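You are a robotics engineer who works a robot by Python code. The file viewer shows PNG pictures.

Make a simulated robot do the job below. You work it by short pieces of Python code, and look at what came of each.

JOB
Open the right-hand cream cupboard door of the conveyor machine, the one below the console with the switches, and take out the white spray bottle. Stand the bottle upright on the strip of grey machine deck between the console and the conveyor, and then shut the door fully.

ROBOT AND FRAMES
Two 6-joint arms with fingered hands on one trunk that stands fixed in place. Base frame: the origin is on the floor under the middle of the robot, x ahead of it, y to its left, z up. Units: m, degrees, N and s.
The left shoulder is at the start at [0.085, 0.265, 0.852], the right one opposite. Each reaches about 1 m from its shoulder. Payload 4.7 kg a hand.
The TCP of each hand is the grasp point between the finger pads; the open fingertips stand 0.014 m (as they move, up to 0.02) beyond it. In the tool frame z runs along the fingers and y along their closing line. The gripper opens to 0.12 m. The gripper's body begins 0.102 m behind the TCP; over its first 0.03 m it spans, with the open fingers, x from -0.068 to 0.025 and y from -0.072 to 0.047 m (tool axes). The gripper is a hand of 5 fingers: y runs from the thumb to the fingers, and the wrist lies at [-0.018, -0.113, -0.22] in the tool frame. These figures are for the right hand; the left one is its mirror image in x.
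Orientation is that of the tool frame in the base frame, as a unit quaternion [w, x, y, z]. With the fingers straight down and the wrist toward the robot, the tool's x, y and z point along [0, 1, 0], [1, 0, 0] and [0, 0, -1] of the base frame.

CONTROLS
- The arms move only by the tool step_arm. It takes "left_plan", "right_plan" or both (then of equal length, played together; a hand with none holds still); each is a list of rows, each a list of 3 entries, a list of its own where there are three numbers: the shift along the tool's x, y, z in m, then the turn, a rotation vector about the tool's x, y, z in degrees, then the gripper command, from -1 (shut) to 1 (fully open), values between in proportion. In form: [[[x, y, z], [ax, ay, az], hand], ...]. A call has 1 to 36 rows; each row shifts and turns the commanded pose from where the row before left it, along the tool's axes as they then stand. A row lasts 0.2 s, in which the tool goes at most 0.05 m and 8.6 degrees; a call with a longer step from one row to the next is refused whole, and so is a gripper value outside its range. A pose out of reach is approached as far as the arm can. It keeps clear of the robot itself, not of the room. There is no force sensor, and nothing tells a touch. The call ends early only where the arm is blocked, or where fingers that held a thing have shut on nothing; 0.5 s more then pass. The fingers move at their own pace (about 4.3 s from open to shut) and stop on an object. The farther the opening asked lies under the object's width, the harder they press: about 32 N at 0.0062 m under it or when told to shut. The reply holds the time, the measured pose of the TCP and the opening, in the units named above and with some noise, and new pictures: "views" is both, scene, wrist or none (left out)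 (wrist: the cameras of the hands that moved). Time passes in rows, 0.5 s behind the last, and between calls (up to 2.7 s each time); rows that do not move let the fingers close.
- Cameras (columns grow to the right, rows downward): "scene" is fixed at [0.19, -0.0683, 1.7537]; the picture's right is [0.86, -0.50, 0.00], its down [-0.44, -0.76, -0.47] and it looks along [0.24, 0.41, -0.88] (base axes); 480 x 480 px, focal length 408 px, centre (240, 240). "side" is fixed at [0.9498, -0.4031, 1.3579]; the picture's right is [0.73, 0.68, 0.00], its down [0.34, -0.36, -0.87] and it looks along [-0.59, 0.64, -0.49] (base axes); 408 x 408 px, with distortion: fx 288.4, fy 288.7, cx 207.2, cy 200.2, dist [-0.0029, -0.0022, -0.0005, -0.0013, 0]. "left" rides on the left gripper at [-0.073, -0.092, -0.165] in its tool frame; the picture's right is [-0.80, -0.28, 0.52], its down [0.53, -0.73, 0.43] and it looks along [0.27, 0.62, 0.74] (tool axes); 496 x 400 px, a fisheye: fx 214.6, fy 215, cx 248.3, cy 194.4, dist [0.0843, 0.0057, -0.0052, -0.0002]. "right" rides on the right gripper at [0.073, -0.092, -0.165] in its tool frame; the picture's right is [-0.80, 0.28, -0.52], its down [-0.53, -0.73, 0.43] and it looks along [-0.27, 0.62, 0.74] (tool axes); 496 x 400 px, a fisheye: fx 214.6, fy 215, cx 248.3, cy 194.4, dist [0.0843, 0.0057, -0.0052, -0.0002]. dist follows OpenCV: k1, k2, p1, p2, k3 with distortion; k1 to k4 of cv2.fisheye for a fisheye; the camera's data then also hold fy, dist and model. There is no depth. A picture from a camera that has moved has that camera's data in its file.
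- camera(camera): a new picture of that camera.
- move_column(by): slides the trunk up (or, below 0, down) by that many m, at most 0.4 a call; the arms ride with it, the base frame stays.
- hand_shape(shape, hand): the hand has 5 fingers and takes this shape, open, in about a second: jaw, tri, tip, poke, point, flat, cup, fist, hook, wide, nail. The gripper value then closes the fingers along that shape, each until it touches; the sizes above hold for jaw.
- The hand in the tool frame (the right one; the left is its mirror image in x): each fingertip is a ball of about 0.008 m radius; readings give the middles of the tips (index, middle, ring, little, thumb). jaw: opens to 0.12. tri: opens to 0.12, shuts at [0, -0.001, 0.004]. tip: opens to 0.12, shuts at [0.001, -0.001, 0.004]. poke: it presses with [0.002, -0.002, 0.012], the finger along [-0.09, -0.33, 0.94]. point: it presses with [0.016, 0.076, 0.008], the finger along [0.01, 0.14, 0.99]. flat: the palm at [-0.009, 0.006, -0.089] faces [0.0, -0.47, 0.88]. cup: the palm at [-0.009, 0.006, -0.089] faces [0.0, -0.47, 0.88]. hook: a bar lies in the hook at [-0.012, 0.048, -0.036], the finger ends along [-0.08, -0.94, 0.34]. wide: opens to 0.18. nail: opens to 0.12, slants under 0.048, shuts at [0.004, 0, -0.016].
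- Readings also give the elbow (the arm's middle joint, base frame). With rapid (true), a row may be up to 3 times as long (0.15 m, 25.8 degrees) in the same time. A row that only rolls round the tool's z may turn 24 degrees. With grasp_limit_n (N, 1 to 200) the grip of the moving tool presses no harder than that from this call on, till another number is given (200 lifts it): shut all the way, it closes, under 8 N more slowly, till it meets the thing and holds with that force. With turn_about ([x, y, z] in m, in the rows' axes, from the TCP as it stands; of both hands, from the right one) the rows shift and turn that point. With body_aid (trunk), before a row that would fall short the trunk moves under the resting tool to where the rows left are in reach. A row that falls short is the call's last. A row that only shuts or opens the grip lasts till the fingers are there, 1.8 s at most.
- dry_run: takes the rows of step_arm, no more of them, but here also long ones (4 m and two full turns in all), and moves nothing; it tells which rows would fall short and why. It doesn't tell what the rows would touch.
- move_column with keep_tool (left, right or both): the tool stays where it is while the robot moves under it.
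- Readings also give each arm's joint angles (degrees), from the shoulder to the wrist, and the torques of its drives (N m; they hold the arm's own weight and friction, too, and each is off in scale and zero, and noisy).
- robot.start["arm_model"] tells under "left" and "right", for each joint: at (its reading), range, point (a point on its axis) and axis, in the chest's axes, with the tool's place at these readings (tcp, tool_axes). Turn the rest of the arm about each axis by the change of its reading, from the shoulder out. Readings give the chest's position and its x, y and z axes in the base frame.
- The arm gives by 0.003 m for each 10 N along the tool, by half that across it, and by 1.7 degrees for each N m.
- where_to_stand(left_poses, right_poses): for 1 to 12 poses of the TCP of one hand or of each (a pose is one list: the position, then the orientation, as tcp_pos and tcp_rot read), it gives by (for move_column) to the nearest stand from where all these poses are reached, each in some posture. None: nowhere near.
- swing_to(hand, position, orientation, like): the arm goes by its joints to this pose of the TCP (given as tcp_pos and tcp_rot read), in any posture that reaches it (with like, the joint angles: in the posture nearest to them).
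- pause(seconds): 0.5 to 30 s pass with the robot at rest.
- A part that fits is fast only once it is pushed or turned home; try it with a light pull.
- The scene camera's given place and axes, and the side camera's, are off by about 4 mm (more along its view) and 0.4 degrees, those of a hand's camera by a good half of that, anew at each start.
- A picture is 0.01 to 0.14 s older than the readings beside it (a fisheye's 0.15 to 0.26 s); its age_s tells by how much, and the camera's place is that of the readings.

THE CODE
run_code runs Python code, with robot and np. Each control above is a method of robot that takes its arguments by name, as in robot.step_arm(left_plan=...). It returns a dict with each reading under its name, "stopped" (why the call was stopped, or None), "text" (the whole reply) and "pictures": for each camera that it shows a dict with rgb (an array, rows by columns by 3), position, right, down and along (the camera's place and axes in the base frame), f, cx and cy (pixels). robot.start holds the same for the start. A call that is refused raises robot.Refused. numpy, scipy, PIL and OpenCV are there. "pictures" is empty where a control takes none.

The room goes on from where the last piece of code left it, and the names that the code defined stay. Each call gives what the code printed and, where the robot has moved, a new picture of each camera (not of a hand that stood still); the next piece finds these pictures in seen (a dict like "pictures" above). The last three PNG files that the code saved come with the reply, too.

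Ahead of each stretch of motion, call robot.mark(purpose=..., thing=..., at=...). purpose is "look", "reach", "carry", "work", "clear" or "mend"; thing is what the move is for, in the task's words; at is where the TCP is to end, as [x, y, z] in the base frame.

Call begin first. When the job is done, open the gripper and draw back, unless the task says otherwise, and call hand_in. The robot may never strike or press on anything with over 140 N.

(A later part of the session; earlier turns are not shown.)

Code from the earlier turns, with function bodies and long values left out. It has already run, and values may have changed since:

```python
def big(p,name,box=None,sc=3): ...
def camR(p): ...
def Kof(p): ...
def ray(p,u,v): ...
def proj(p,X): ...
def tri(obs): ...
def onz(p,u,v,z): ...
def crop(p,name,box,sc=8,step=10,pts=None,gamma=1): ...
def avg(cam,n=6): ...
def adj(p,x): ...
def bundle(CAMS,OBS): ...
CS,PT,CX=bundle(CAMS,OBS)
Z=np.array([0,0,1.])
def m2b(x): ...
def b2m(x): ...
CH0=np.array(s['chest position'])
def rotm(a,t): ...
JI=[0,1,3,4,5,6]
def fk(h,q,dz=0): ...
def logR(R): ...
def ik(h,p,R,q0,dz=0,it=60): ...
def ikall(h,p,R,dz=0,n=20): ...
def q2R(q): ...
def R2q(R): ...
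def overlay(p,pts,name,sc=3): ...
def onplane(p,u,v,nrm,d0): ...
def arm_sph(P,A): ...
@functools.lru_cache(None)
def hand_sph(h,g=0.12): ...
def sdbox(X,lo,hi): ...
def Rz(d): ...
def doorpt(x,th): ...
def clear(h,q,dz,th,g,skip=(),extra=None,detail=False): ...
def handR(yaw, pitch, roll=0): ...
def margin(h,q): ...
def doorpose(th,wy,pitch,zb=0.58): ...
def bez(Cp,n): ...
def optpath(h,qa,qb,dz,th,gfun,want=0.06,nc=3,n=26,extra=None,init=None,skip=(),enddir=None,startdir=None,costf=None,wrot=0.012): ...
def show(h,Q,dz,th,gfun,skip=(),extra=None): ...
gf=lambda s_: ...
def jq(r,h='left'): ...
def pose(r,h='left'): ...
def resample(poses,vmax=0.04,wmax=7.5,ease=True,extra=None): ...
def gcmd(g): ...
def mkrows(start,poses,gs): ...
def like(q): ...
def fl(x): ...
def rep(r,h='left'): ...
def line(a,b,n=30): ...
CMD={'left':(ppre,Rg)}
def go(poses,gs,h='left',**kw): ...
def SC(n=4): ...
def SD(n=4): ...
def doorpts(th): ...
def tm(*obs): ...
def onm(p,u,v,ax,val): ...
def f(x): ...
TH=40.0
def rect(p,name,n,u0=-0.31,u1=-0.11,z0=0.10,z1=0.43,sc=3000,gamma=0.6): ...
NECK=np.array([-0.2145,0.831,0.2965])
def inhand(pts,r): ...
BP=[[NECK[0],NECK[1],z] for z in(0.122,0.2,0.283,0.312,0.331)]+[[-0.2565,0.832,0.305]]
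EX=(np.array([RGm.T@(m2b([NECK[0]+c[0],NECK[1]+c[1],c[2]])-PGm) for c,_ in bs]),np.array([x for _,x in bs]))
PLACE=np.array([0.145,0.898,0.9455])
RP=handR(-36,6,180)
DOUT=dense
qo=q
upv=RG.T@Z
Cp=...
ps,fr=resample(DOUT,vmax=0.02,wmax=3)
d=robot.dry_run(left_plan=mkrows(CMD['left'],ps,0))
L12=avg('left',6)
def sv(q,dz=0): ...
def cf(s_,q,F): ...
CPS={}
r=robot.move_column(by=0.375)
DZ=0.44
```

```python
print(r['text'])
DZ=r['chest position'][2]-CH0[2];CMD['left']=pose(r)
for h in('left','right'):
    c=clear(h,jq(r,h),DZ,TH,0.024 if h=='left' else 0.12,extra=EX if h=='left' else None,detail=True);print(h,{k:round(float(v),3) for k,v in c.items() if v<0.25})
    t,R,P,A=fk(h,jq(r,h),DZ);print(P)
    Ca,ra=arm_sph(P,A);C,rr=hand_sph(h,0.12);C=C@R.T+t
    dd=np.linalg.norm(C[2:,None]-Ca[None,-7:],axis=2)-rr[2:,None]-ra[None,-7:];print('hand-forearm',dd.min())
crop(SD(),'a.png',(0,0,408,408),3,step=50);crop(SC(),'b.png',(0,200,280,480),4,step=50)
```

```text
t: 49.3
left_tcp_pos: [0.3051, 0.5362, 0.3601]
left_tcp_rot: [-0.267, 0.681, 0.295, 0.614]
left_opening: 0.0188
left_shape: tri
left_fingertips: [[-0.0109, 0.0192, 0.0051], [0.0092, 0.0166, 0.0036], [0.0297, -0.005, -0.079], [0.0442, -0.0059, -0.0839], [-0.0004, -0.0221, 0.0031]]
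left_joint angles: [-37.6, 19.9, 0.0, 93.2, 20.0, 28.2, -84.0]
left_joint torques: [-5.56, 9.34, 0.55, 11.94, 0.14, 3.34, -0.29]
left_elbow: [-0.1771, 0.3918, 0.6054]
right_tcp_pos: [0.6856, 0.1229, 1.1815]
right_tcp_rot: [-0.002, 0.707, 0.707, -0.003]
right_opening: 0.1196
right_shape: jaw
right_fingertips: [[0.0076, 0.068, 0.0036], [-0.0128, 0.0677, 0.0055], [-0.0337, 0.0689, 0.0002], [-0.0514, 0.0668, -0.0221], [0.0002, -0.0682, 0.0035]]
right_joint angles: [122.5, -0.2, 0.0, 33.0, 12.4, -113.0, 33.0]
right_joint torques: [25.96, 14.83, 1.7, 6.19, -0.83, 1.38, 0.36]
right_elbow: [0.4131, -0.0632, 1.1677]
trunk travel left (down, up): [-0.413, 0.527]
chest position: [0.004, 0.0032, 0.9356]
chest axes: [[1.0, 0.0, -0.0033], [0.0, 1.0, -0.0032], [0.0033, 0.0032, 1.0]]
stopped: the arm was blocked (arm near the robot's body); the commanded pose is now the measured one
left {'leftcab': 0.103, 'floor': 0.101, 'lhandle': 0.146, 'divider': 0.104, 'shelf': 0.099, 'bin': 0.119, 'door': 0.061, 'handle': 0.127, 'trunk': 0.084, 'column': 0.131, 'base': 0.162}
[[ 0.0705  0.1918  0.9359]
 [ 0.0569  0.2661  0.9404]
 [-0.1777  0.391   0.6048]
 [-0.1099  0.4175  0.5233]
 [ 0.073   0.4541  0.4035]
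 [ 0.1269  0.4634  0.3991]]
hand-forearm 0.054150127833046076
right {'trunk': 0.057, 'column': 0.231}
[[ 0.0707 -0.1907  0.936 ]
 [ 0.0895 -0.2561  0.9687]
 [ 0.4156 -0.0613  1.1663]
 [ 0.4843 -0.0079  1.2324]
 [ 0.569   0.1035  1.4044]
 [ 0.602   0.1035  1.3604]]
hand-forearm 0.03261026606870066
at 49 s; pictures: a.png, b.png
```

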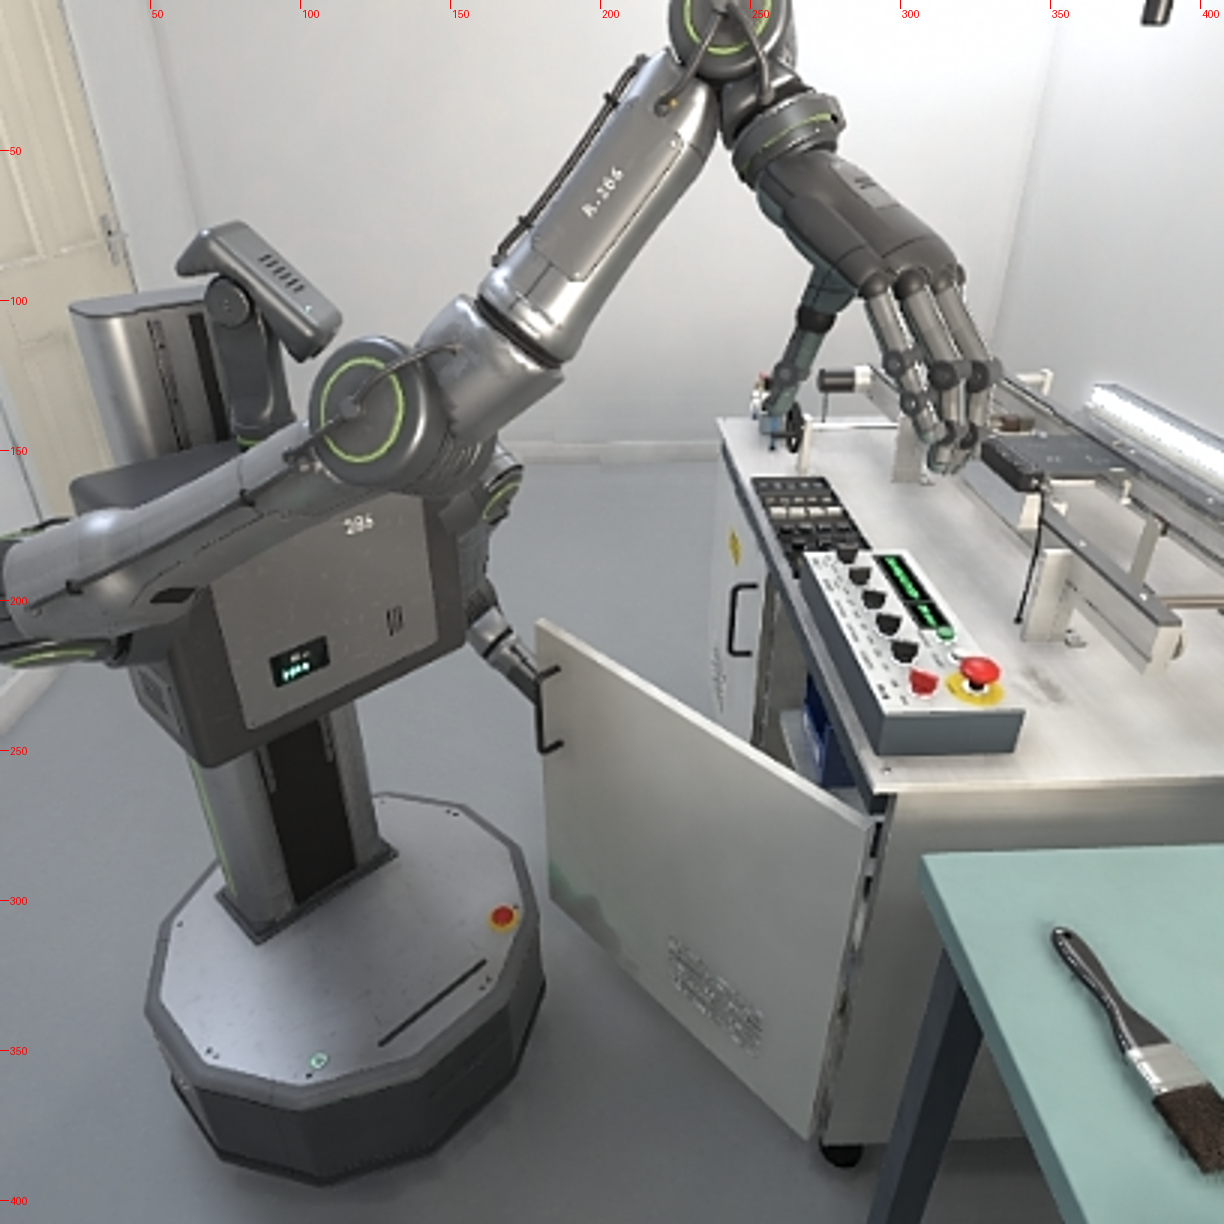

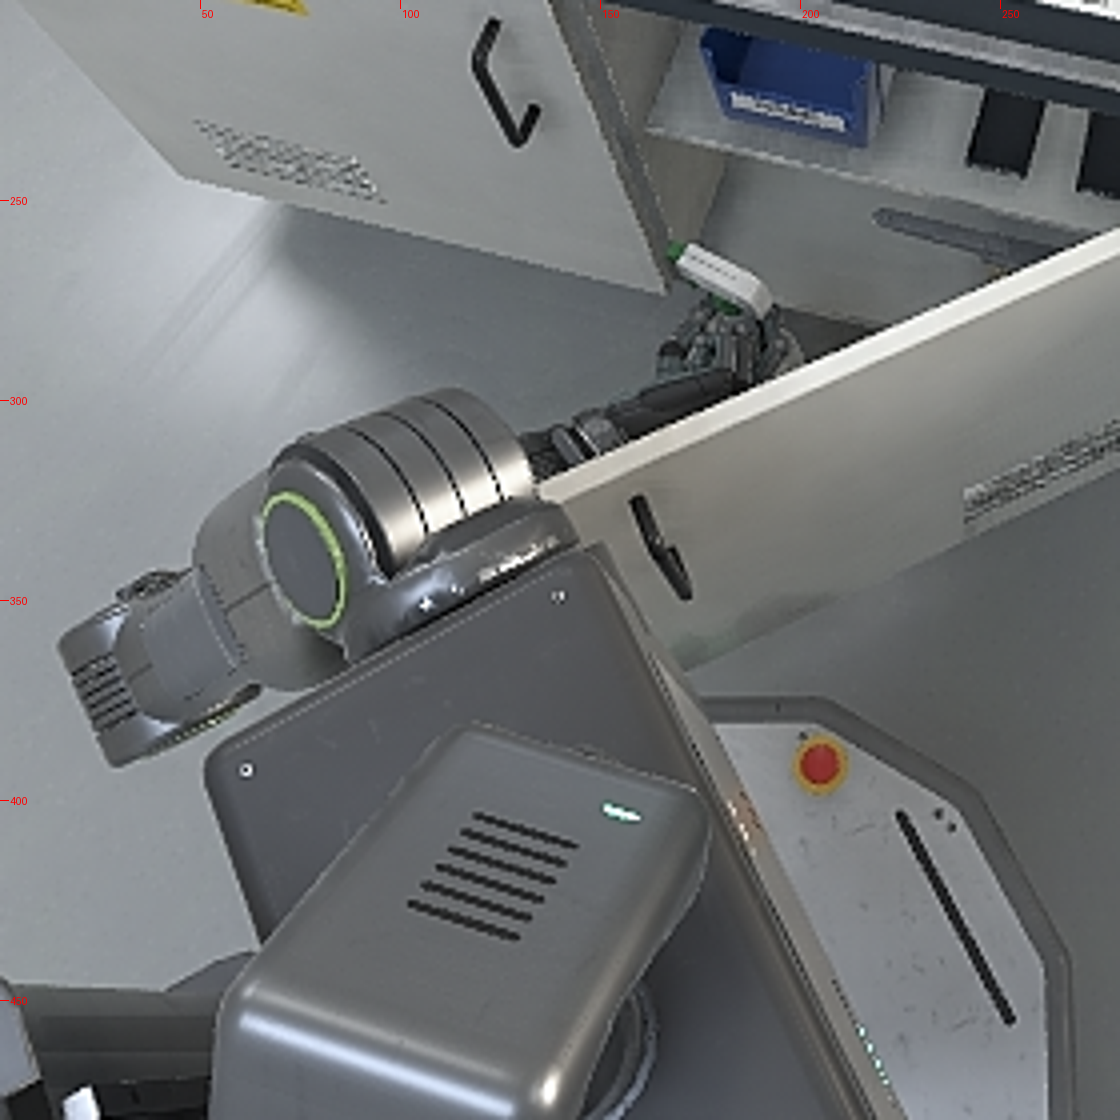

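```python
z0=r['chest position'][2]
r=robot.move_column(by=0.35);rep(r);print(jq(r,'right'))
DZ=r['chest position'][2]-CH0[2]
CMD['left']=pose(r) if r['stopped'] else (CMD['left'][0]+Z*0.35,CMD['left'][1])
print(DZ,'err',b2m(pose(r)[0]-CMD['left'][0]))
```

```text
t 50.6 stopped the arm was blocked (arm near the robot's body); the commanded pose is now the measured one M [-0.1625  0.5948  0.3834] z [-0.033  0.994 -0.103] open 0.0188 q [-37.6  19.9  93.2  20.   28.2 -84. ] tq [-5.78  9.78 11.69  0.15  3.35 -0.32] chest [0.0032, 0.0036, 0.9578]
stopped: the arm was blocked (arm near the robot's body); the commanded pose is now the measured one
[ 122.6   -0.2   33.    12.4 -112.9   33. ]
0.11160000000000003 err [0. 0. 0.]
at 51 s; pictures: scene, right, left, side
```

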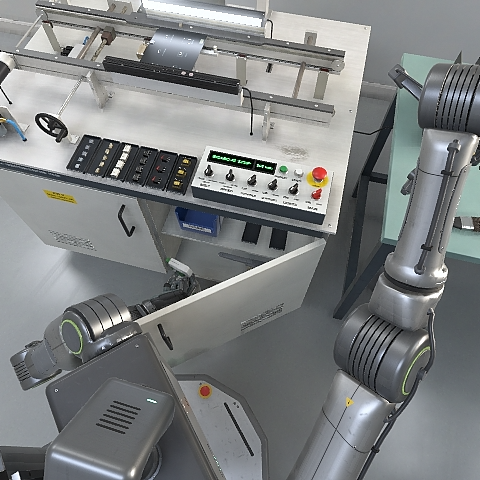

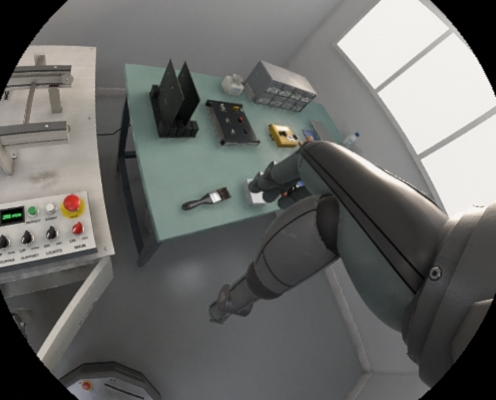

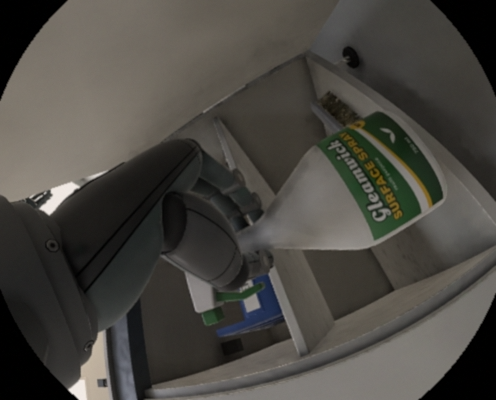

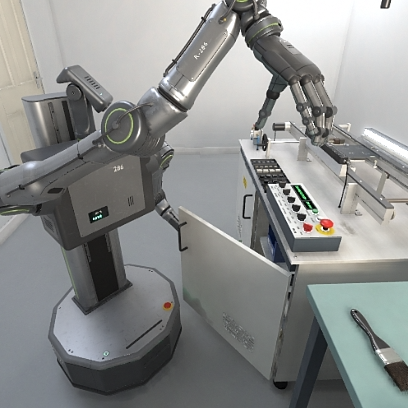

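```python
for h in('left','right'):
    p,R=pose(r,h);g=-1 if h=='left' else 1
    for nm,dv in(('0',[0,0,0]),('+z',[0,0,.02]),('-z',[0,0,-.02]),('+z5',[0,0,.05]),('-z5',[0,0,-.05]),('-z15',[0,0,-.15]),('-z30',[0,0,-.30]),('-x',[-.04,0,0]),('-y',[0,-.04,0]),('+y',[0,.04,0])):
        d=robot.dry_run(**{h+'_plan':[[fl(R.T@np.array(dv)),[0,0,0],g]]})
        print(h,nm,[l for l in d['text'].split('\n') if 'fingertips' not in l])
q=jq(r,'right');t,R,_,_=fk('right',q,DZ)
for dz in np.linspace(DZ,0.44,5):
    q,ok=ik('right',t,R,q,dz);print(q.round(),ok,clear('right',q,dz,TH,0.12))
```

```text
left 0 ['every row is in reach']
left +z ['every row is in reach']
left -z ['every row is in reach']
left +z5 ['every row is in reach']
left -z5 ['every row is in reach']
left -z15 ['every row is in reach']
left -z30 ['left hand would fall short: row 1 (row 1: the arm is stretched; short by 0.103 m and 0.0 degrees; the last pose is in reach with the trunk moved by -0.2 m; with body_aid the robot looks for a place from which the rows are in reach)']
left -x ['every row is in reach']
left -y ['every row is in reach']
left +y ['every row is in reach']
right 0 ['every row is in reach']
right +z ["right hand would fall short: row 1 (row 1: the arm would meet the robot's body; short by 0.019 m and 0.0 degrees; no clear posture reaches the last pose from here; it does with the tool turned by [11.0, -11.0, 0.0] degrees about the base axes; with body_aid the robot looks for a place from which the rows are in reach)"]
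right -z ['every row is in reach']
right +z5 ["right hand would fall short: row 1 (row 1: the arm would meet the robot's body; short by 0.049 m and 0.0 degrees; the last pose is in reach with the trunk moved by 0.05 m; with body_aid the robot looks for a place from which the rows are in reach)"]
right -z5 ['right hand would fall short: row 1 (row 1: joint 5 at its end (1 is at the shoulder); short by 0.03 m and 0.0 degrees; the last pose is in reach with the trunk moved by -0.05 m; with body_aid the robot looks for a place from which the rows are in reach)']
right -z15 ['right hand would fall short: row 1 (row 1: joint 5 at its end (1 is at the shoulder); short by 0.132 m and 0.0 degrees; the last pose is in reach with the trunk moved by -0.15 m; with body_aid the robot looks for a place from which the rows are in reach)']
right -z30 ['right hand would fall short: row 1 (row 1: joint 5 at its end (1 is at the shoulder); short by 0.279 m and 0.0 degrees; the last pose is in reach with the trunk moved by -0.3 m; with body_aid the robot looks for a place from which the rows are in reach)']
right -x ['right hand would fall short: row 1 (row 1: joint 5 at its end (1 is at the shoulder); short by 0.031 m and 0.0 degrees; no clear posture reaches the last pose from here; with body_aid the robot looks for a place from which the rows are in reach)']
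right -y ['right hand would fall short: row 1 (row 1: joint 5 at its end (1 is at the shoulder); short by 0.024 m and 0.0 degrees; no clear posture reaches the last pose from here; it does with the tool turned by [30.0, 0.0, 0.0] degrees about the base axes; with body_aid the robot looks for a place from which the rows are in reach)']
right +y ["right hand would fall short: row 1 (row 1: the arm would meet the robot's body; short by 0.04 m and 0.0 degrees; no clear posture reaches the last pose from here; it does with the tool turned by [11.0, -11.0, 0.0] degrees about the base axes; with body_aid the robot looks for a place from which the rows are in reach)"]
[ 123.   -0.   33.   12. -113.   33.] True (0.056, 'trunk')
[ 108.   -5.   56.    6. -115.   34.] False (0.059, 'trunk')
[  96.  -10.   69.   -2. -115.   32.] False (0.063, 'trunk')
[  85.  -16.   77.  -11. -115.   28.] False (0.057, 'trunk')
[  74.  -21.   82.  -20. -115.   23.] False (0.044, 'trunk')
at 51 s; pictures: scene, side
```

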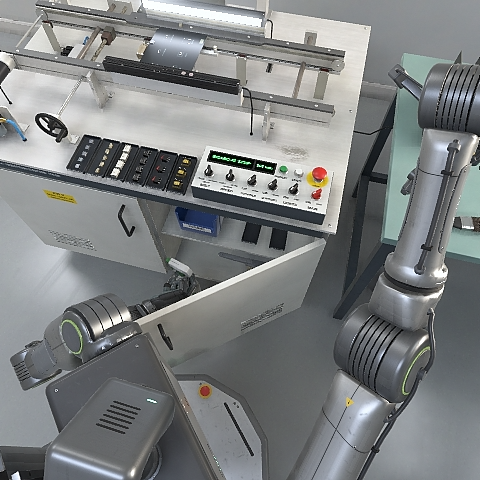

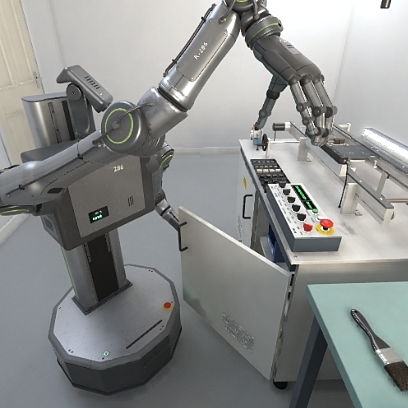

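```python
q0=jq(r,'right');q1=q0+np.array([-4,2.5,1.5,0,2,0])
dn=[fk('right',q,DZ)[:2] for q in np.linspace(q0,q1,20)]
ps,fr=resample(dn,vmax=0.02);rows=mkrows(dn[0],ps,0.12)
Rl=ps[-1][1]
chk=robot.dry_run(right_plan=rows+[[fl(Rl.T@np.array([0,0.01,0.015])),[0,0,0],1]]);print(chk['text'].split('\n')[0],ps[-1][0]-dn[0][0])
assert chk['text'].startswith('every row')
robot.mark(purpose='mend',thing='idle right arm, which stops the trunk from rising',at=fl(ps[-1][0]))
r=robot.step_arm(right_plan=rows);rep(r,'right')
robot.mark(purpose='carry',thing='white spray bottle',at=fl(m2b(PLACE)))
by=round(0.44-DZ,3)
r=robot.move_column(by=by);rep(r)
DZ=r['chest position'][2]-CH0[2]
CMD['left']=pose(r) if r['stopped'] else (CMD['left'][0]+Z*by,CMD['left'][1])
print(DZ,'err',b2m(pose(r)[0]-CMD['left'][0]))
```

```text
every row is in reach [ 0.0368 -0.0322 -0.0161]
t 52.7 stopped None M [0.4457 0.5717 1.1888] z [-0.028  0.026 -0.999] open 0.1196 q [ 118.1    2.3   35.7   12.  -111.7   32.9] tq [28.4  13.64  6.12 -0.73  1.55  0.35] chest [0.0024, 0.002, 0.9591]
right joints allow a turn about the tool's z of: [0.0, -60.0]
t 57.3 stopped None M [-0.164   0.5943  0.7099] z [-0.033  0.994 -0.106] open 0.0182 q [-37.6  19.9  93.   19.9  28.3 -83.8] tq [-5.09  9.63 12.48  0.18  3.43 -0.33] chest [0.0031, 0.004, 1.2867]
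0.4405 err [-0.0016 -0.0006 -0.0015]
at 57 s; pictures: scene, right, left, side
```

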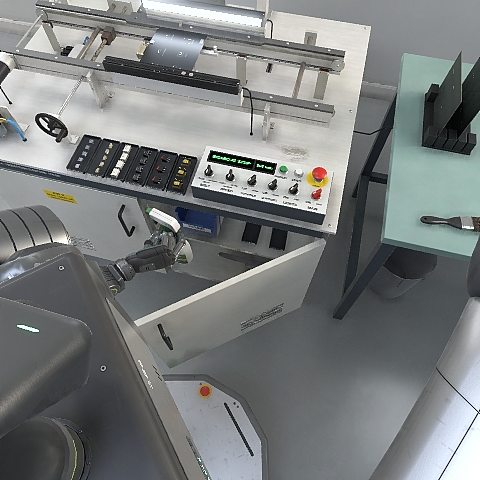

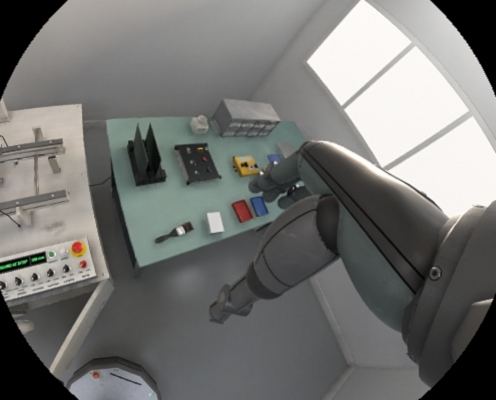

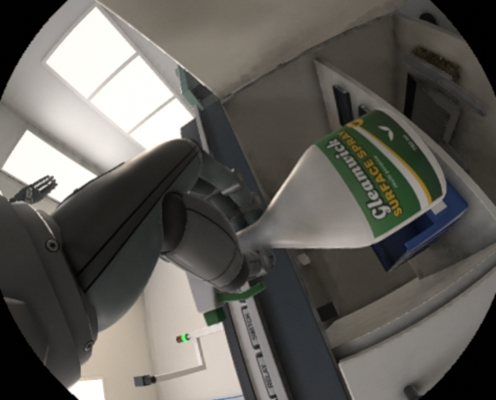

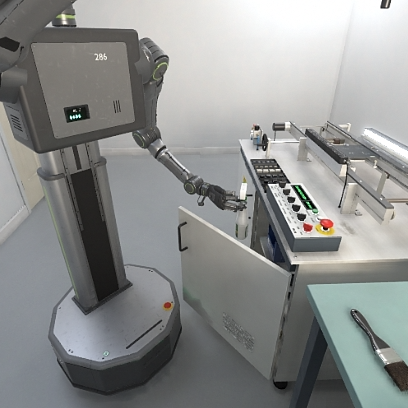

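```python
def yaw_of(R): z=b2m(R[:,2]);return np.degrees(np.arctan2(-z[0],z[1]))
dense=[]
for q in bez(CPS[0.44],200):
    t,R,_,_=fk('left',q,0.44);dense.append((t,handR(yaw_of(R),6,180)))
dense[0]=CMD['left']
ps,fr=resample(dense,vmax=0.028,wmax=5);print(len(ps))
q=jq(r);mn=[];dq=[]
for x,Rx in ps:
    q2,ok=ik('left',x,Rx,q,DZ);assert ok;dq.append(np.abs(q2-q).max());q=q2;mn.append(clear('left',q,DZ,TH,0.024,extra=EX)[0])
print(np.round(dq),mn,q)
d=robot.dry_run(left_plan=mkrows(CMD['left'],ps,0));print(d['text']);assert d['text'].startswith('every row') and max(dq)<15
r=go(ps,0);print(r['left_fingertips'])
BP2=BP+[[NECK[0]+0.052*np.cos(a),NECK[1]+0.028*np.sin(a),0.128] for a in np.radians(np.arange(0,360,45))]
S5=SC();D5=SD();L13=avg('left',4)
crop(S5,'a.png',(200,40,370,220),6,pts=inhand(BP2,r));crop(D5,'b.png',(270,90,408,270),6,pts=inhand(BP2,r));crop(L13,'c.png',(170,20,496,400),3.2,pts=inhand(BP,r))
```

```text
32
[3. 6. 6. 6. 6. 6. 5. 5. 5. 5. 5. 5. 6. 6. 6. 6. 6. 5. 5. 4. 4. 3. 3. 3. 3. 4. 4. 4. 3. 3. 2. 1.] [0.052, 0.06, 0.062, 0.059, 0.059, 0.058, 0.057, 0.057, 0.056, 0.055, 0.055, 0.057, 0.063, 0.061, 0.056, 0.056, 0.059, 0.054, 0.055, 0.063, 0.071, 0.079, 0.085, 0.089, 0.092, 0.092, 0.088, 0.061, 0.038, 0.024, 0.022, 0.022] [ 11.9726  51.2182  87.9106 -67.2417  30.1183  33.3866]
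every row is in reach
left fingertips at the last pose, as now bent (base frame): [[0.743, 0.515, 1.018], [0.744, 0.517, 1.038], [0.662, 0.526, 1.068], [0.658, 0.527, 1.082], [0.736, 0.555, 1.027]]
t 64.9 stopped None M [0.1441 0.8979 1.0296] z [ 0.583  0.805 -0.109] open 0.0182 q [ 11.2  52.   89.7 -67.9  29.2  34.9] tq [19.26 23.02 10.12  1.46 -2.05 -0.27] chest [0.0061, 0.0044, 1.2875]
left joints allow a turn about the tool's z of: [100.0, -210.0]
err M [-0.0009 -0.0001 -0.0009] [ 0.1 -0.3 -0.2]
[[-0.0109, 0.0192, 0.0051], [0.0092, 0.0166, 0.0036], [0.0297, -0.005, -0.079], [0.0442, -0.0059, -0.0839], [-0.0014, -0.0226, 0.0033]]
at 65 s; pictures: scene, left, side, a.png, b.png, c.png
```

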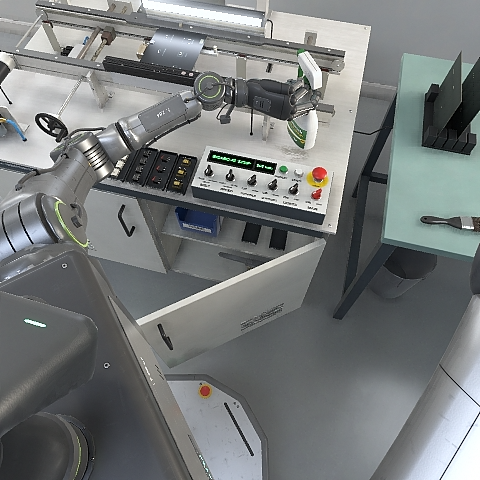

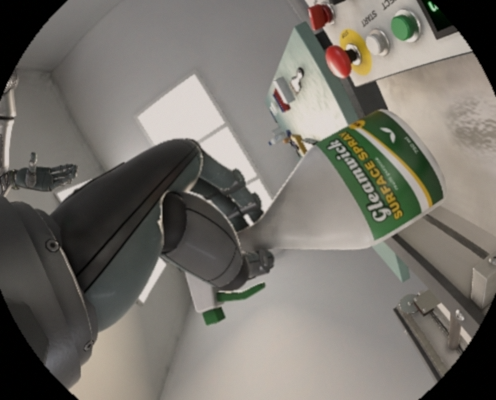

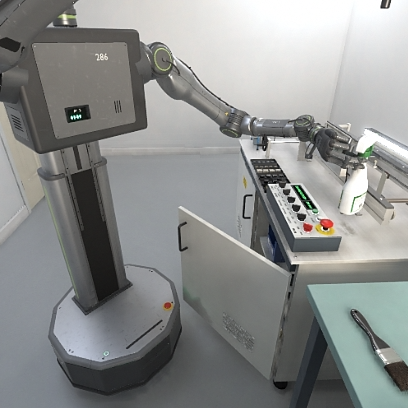

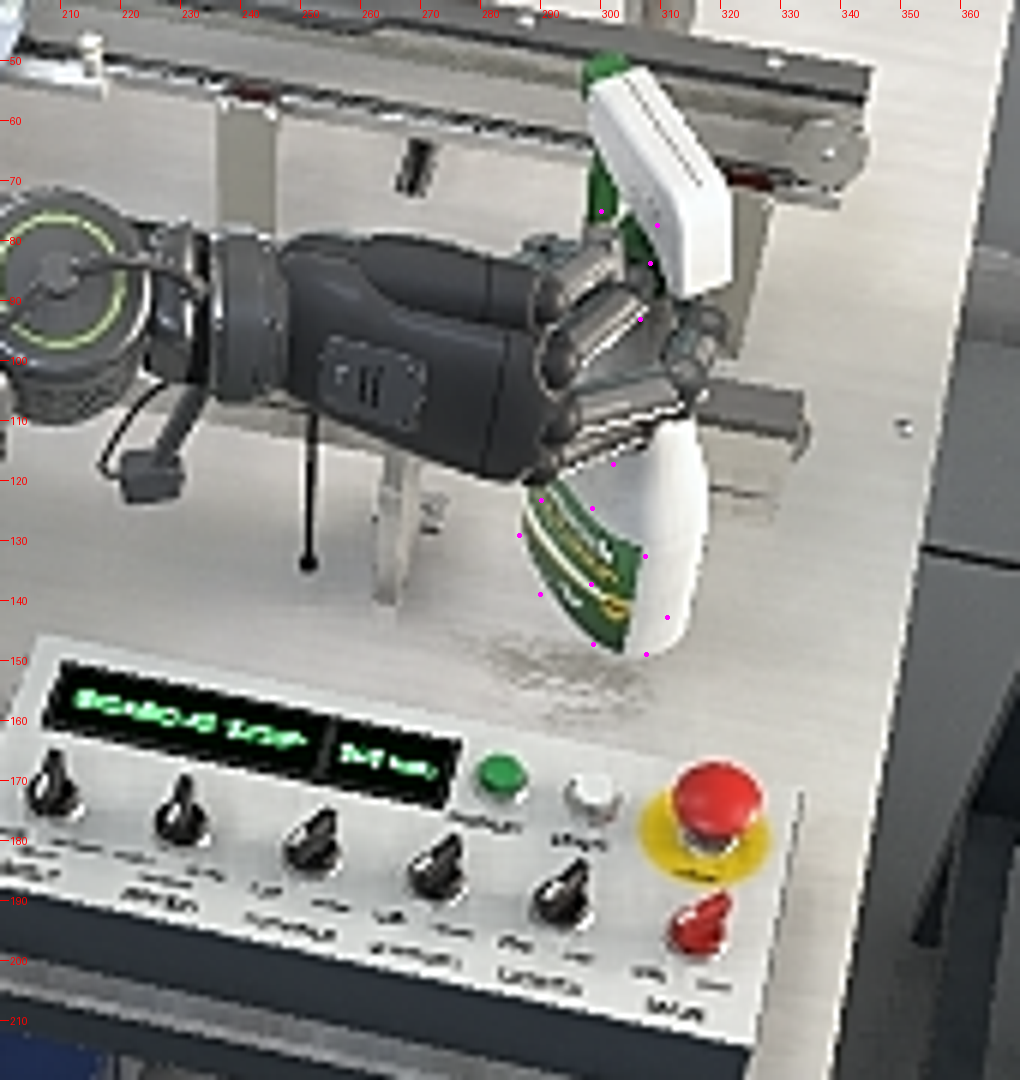

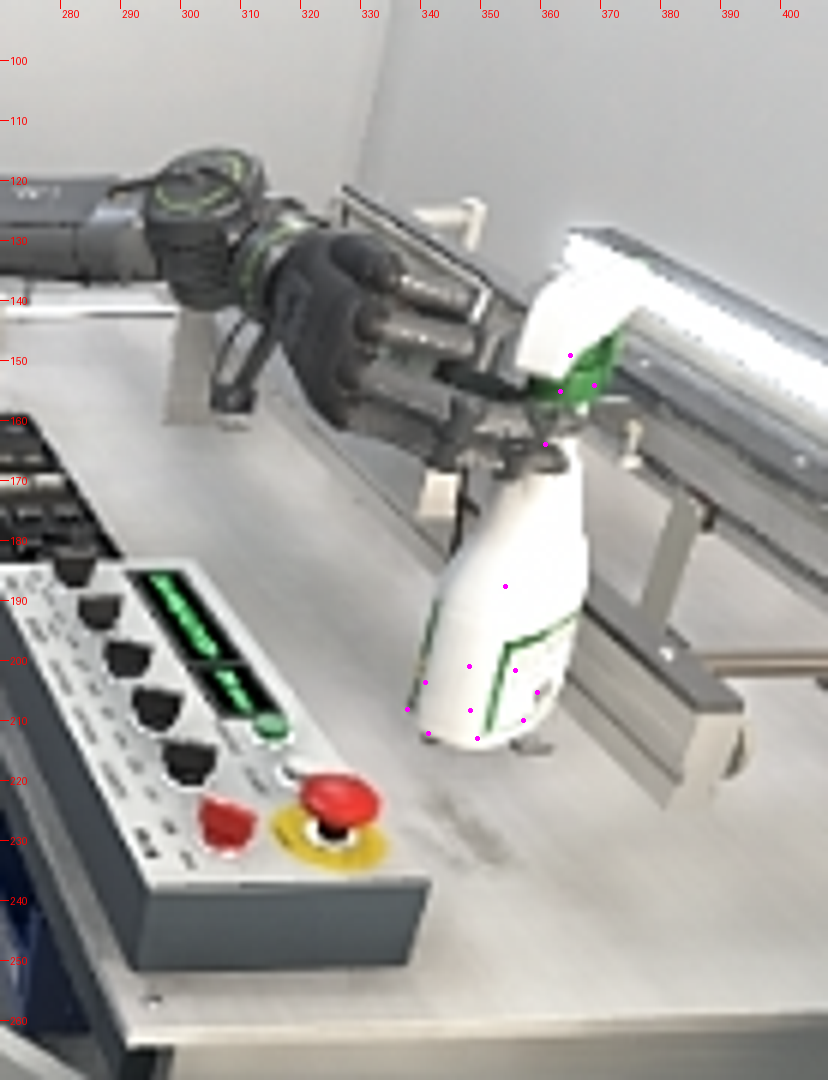

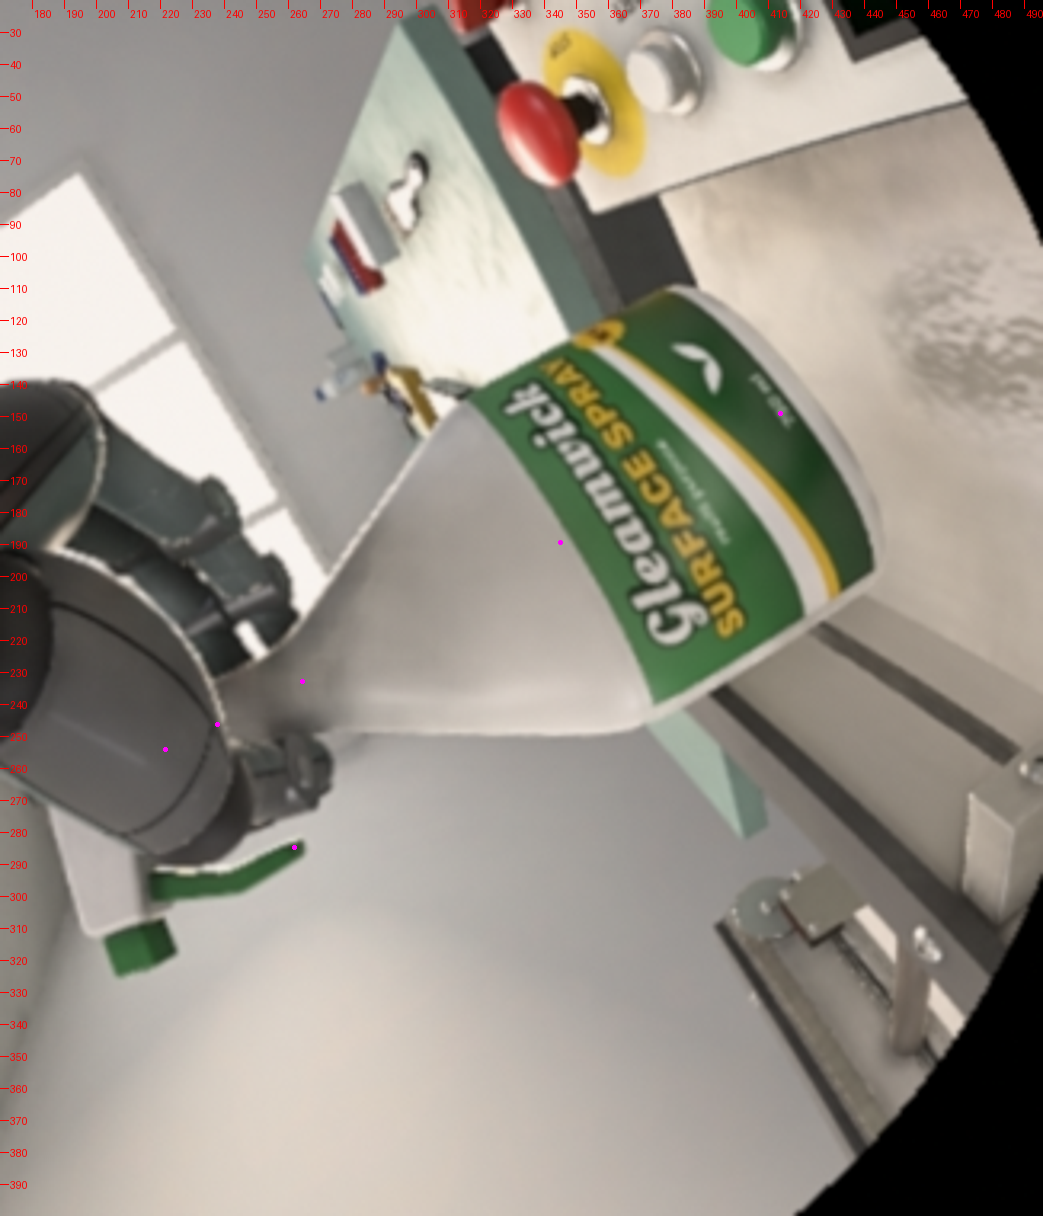

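```python
p0,R0=CMD['left']
zs=[1.020,1.003,0.986,0.971,0.960,0.953,0.949,0.9465,0.9445]
ps=[(np.array([p0[0],p0[1],z]),R0) for z in zs]
r=go(ps,0);print(r['left_fingertips'])
S5=SC();D5=SD();L14=avg('left',4)
crop(D5,'b.png',(270,110,408,270),6);crop(L14,'c.png',(170,20,496,400),3.2,pts=inhand(BP,r))
```

```text
t 67.0 stopped None M [0.1436 0.8989 0.9438] z [ 0.583  0.805 -0.109] open 0.0182 q [ 10.5  44.8  80.1 -59.2  32.8  16.4] tq [20.38 20.78 10.98  2.08 -0.83 -0.33] chest [0.006, 0.0043, 1.2875]
left joints allow a turn about the tool's z of: [100.0, -220.0]
err M [-0.0014  0.0009 -0.0007] [ 0.1 -0.3 -0.2]
[[-0.0109, 0.0192, 0.0051], [0.0092, 0.0166, 0.0036], [0.0297, -0.005, -0.079], [0.0442, -0.0059, -0.0839], [-0.0014, -0.0226, 0.0033]]
at 67 s; pictures: scene, left, side, b.png, c.png
```

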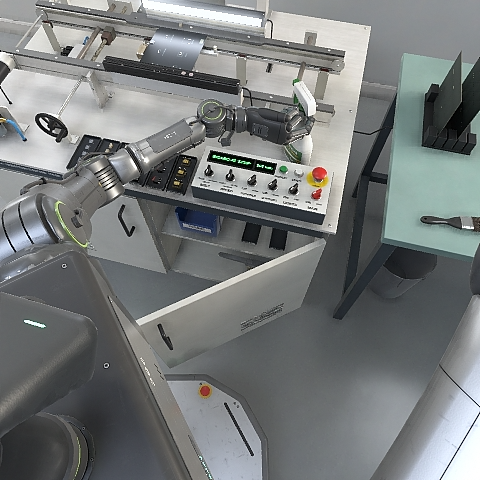

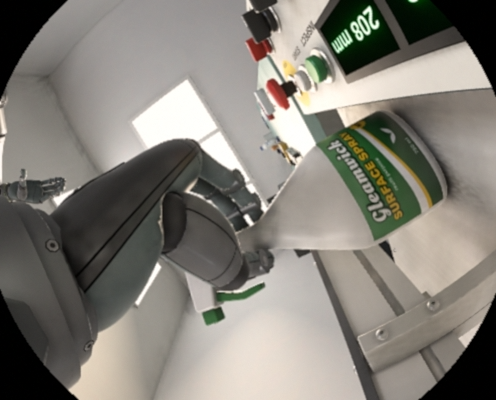

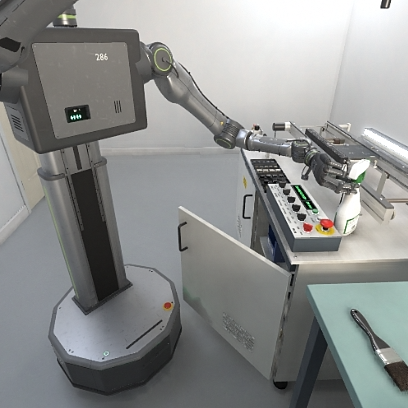

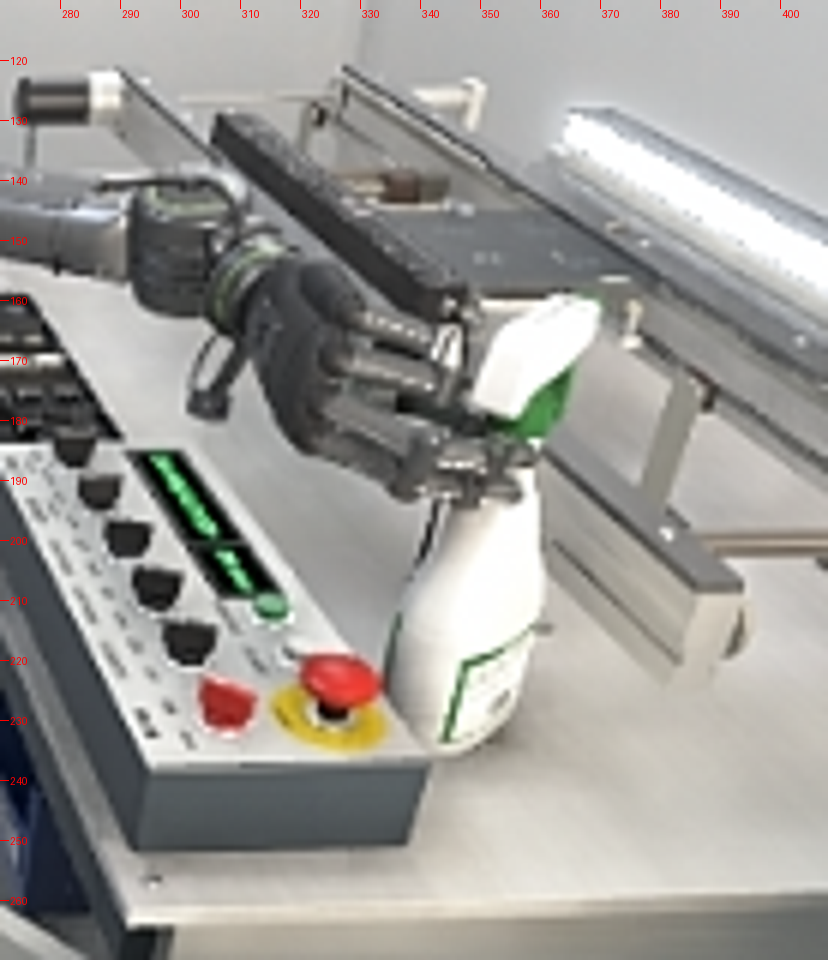

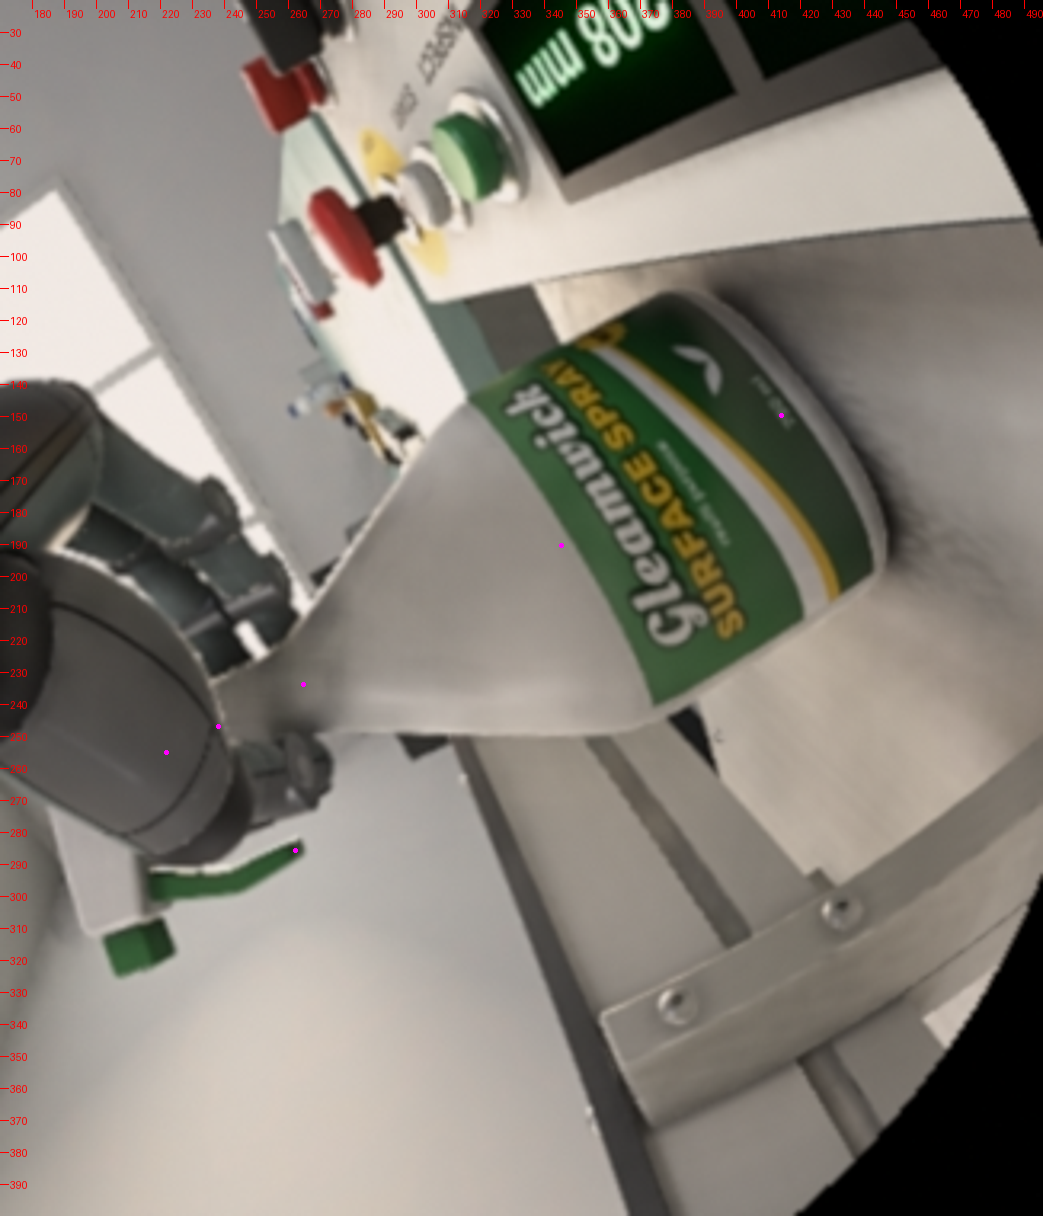

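```python
def lever(r):
    t,R,P,A=fk('left',jq(r),DZ);return np.cross(A,t-P)[:,2]
print('lever',lever(r),'tq',np.array(r['left_joint torques'])[JI])
for q,tq in(([11.2,52,89.7,-67.9,29.2,34.9],[19.26,23.02,10.12,1.46,-2.05,-0.27]),([-37.6,19.9,93,19.9,28.3,-83.8],[-5.09,9.63,12.48,0.18,3.43,-0.33]),([-63.8,3.4,112,-63.8,42.3,-19.5],[-14.22,3.52,8.42,1.21,0.91,0.11])):
    t,R,P,A=fk('left',q,DZ);print(np.cross(A,t-P)[:,2],tq)
print('console corner',tm((L13,355.5,87),(L14,305,114.3)),b2m(PT['conBRtop']))
print('post top',tm((L13,472.5,268.5),(L14,358,336.5)))
print('deck edge',onm(L14,338,113,0,0.3025),onm(L13,381,92,0,0.3025))
```

```text
lever [ 0.6322  0.2953  0.3937  0.093  -0.0576 -0.0407] tq [20.38 20.78 10.98  2.08 -0.83 -0.33]
[ 0.632   0.2954  0.3372  0.0642 -0.1291 -0.0407] [19.26, 23.02, 10.12, 1.46, -2.05, -0.27]
[ 0.2227  0.1691  0.4498 -0.0286  0.2413 -0.0407] [-5.09, 9.63, 12.48, 0.18, 3.43, -0.33]
[ 0.055  -0.0187  0.4257  0.1011  0.1164 -0.0335] [-14.22, 3.52, 8.42, 1.21, 0.91, 0.11]
console corner (array([0.2747, 0.8329, 0.8204]), [0.0001, 0.0001]) [0.2605 0.8288 0.8251]
post top (array([0.0465, 0.9465, 0.8937]), [0.0, 0.0])
deck edge [0.3025 0.8578 0.7662] [0.3025 0.8606 0.7682]
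at 67 s; pictures: none, as the robot has not moved
```

```python
ps=[(np.array([p0[0],p0[1],z]),R0) for z in(0.9427,0.941)]
r=go(ps,0);print(r['left_fingertips']);print(np.array(r['left_joint torques'])[JI]/lever(r))
```

```text
t 67.5 stopped None M [0.144  0.8979 0.9426] z [ 0.584  0.804 -0.108] open 0.0182 q [ 10.5  44.6  79.9 -58.9  33.   15.9] tq [17.61 19.72  9.93  1.75 -0.59 -0.16] chest [0.0059, 0.0041, 1.2875]
left joints allow a turn about the tool's z of: [100.0, -220.0]
err M [-0.001  -0.0001  0.0016] [ 0.  -0.2 -0.1]
[[-0.0109, 0.0192, 0.0051], [0.0092, 0.0166, 0.0036], [0.0297, -0.005, -0.079], [0.0442, -0.0059, -0.0839], [-0.0014, -0.0226, 0.0033]]
[27.8586 67.0431 25.145  18.6083 10.6571  3.9349]
at 68 s; pictures: scene, side
```

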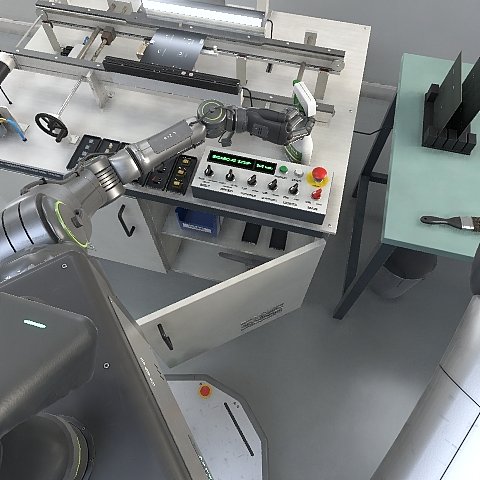

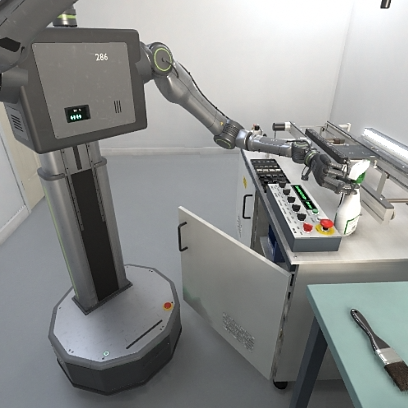

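```python
p0,R0=CMD['left'];hz=R0[:,2]*[1,1,0];hz/=np.linalg.norm(hz)
ps=[(p0,R0)]+[(p0-hz*b+Z*z,R0) for b,z in((0.005,0),(0.015,0),(0.03,0.002),(0.048,0.008),(0.064,0.018),(0.072,0.025))]
q=jq(r)
for x,Rx in ps:
    q,ok=ik('left',x,Rx,q,DZ);c=clear('left',q,DZ,TH,0.045);print(q.round(),ok,c);assert ok and c[0]>0.008
robot.mark(purpose='clear',thing='white spray bottle',at=fl(ps[-1][0]))
r=go(ps,0.044);print(r['left_fingertips'])
S6=SC();D6=SD();L15=avg('left',4)
crop(S6,'a.png',(200,40,370,220),6);crop(D6,'b.png',(270,110,408,270),6)
```

```text
[ 11.  44.  78. -58.  34.  15.] True (0.038, 'console')
[ 11.  44.  79. -58.  33.  15.] True (0.035, 'knobs')
[  9.  45.  81. -58.  33.  15.] True (0.029, 'knobs')
[  7.  45.  84. -58.  31.  16.] True (0.021, 'knobs')
[  4.  47.  88. -58.  29.  17.] True (0.019, 'knobs')
[  2.  48.  92. -58.  27.  19.] True (0.027, 'knobs')
[  1.  50.  94. -58.  26.  21.] True (0.034, 'knobs')
t 70.5 stopped None M [0.1025 0.8398 0.9665] z [ 0.583  0.805 -0.108] open 0.0449 q [  0.   50.1  95.2 -58.2  25.4  21.6] tq [11.64 18.67  7.46  1.15 -0.59 -0.01] chest [0.0055, 0.0041, 1.2871]
left joints allow a turn about the tool's z of: [100.0, -220.0]
err M [-0.0001  0.      0.0005] [ 0.1 -0.2 -0. ]
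[[-0.0097, 0.0306, 0.0051], [0.0101, 0.0315, 0.0046], [0.03, -0.0082, -0.0646], [0.0436, -0.0094, -0.0734], [0.0004, -0.0311, 0.0027]]
at 71 s; pictures: scene, left, side, a.png, b.png
```

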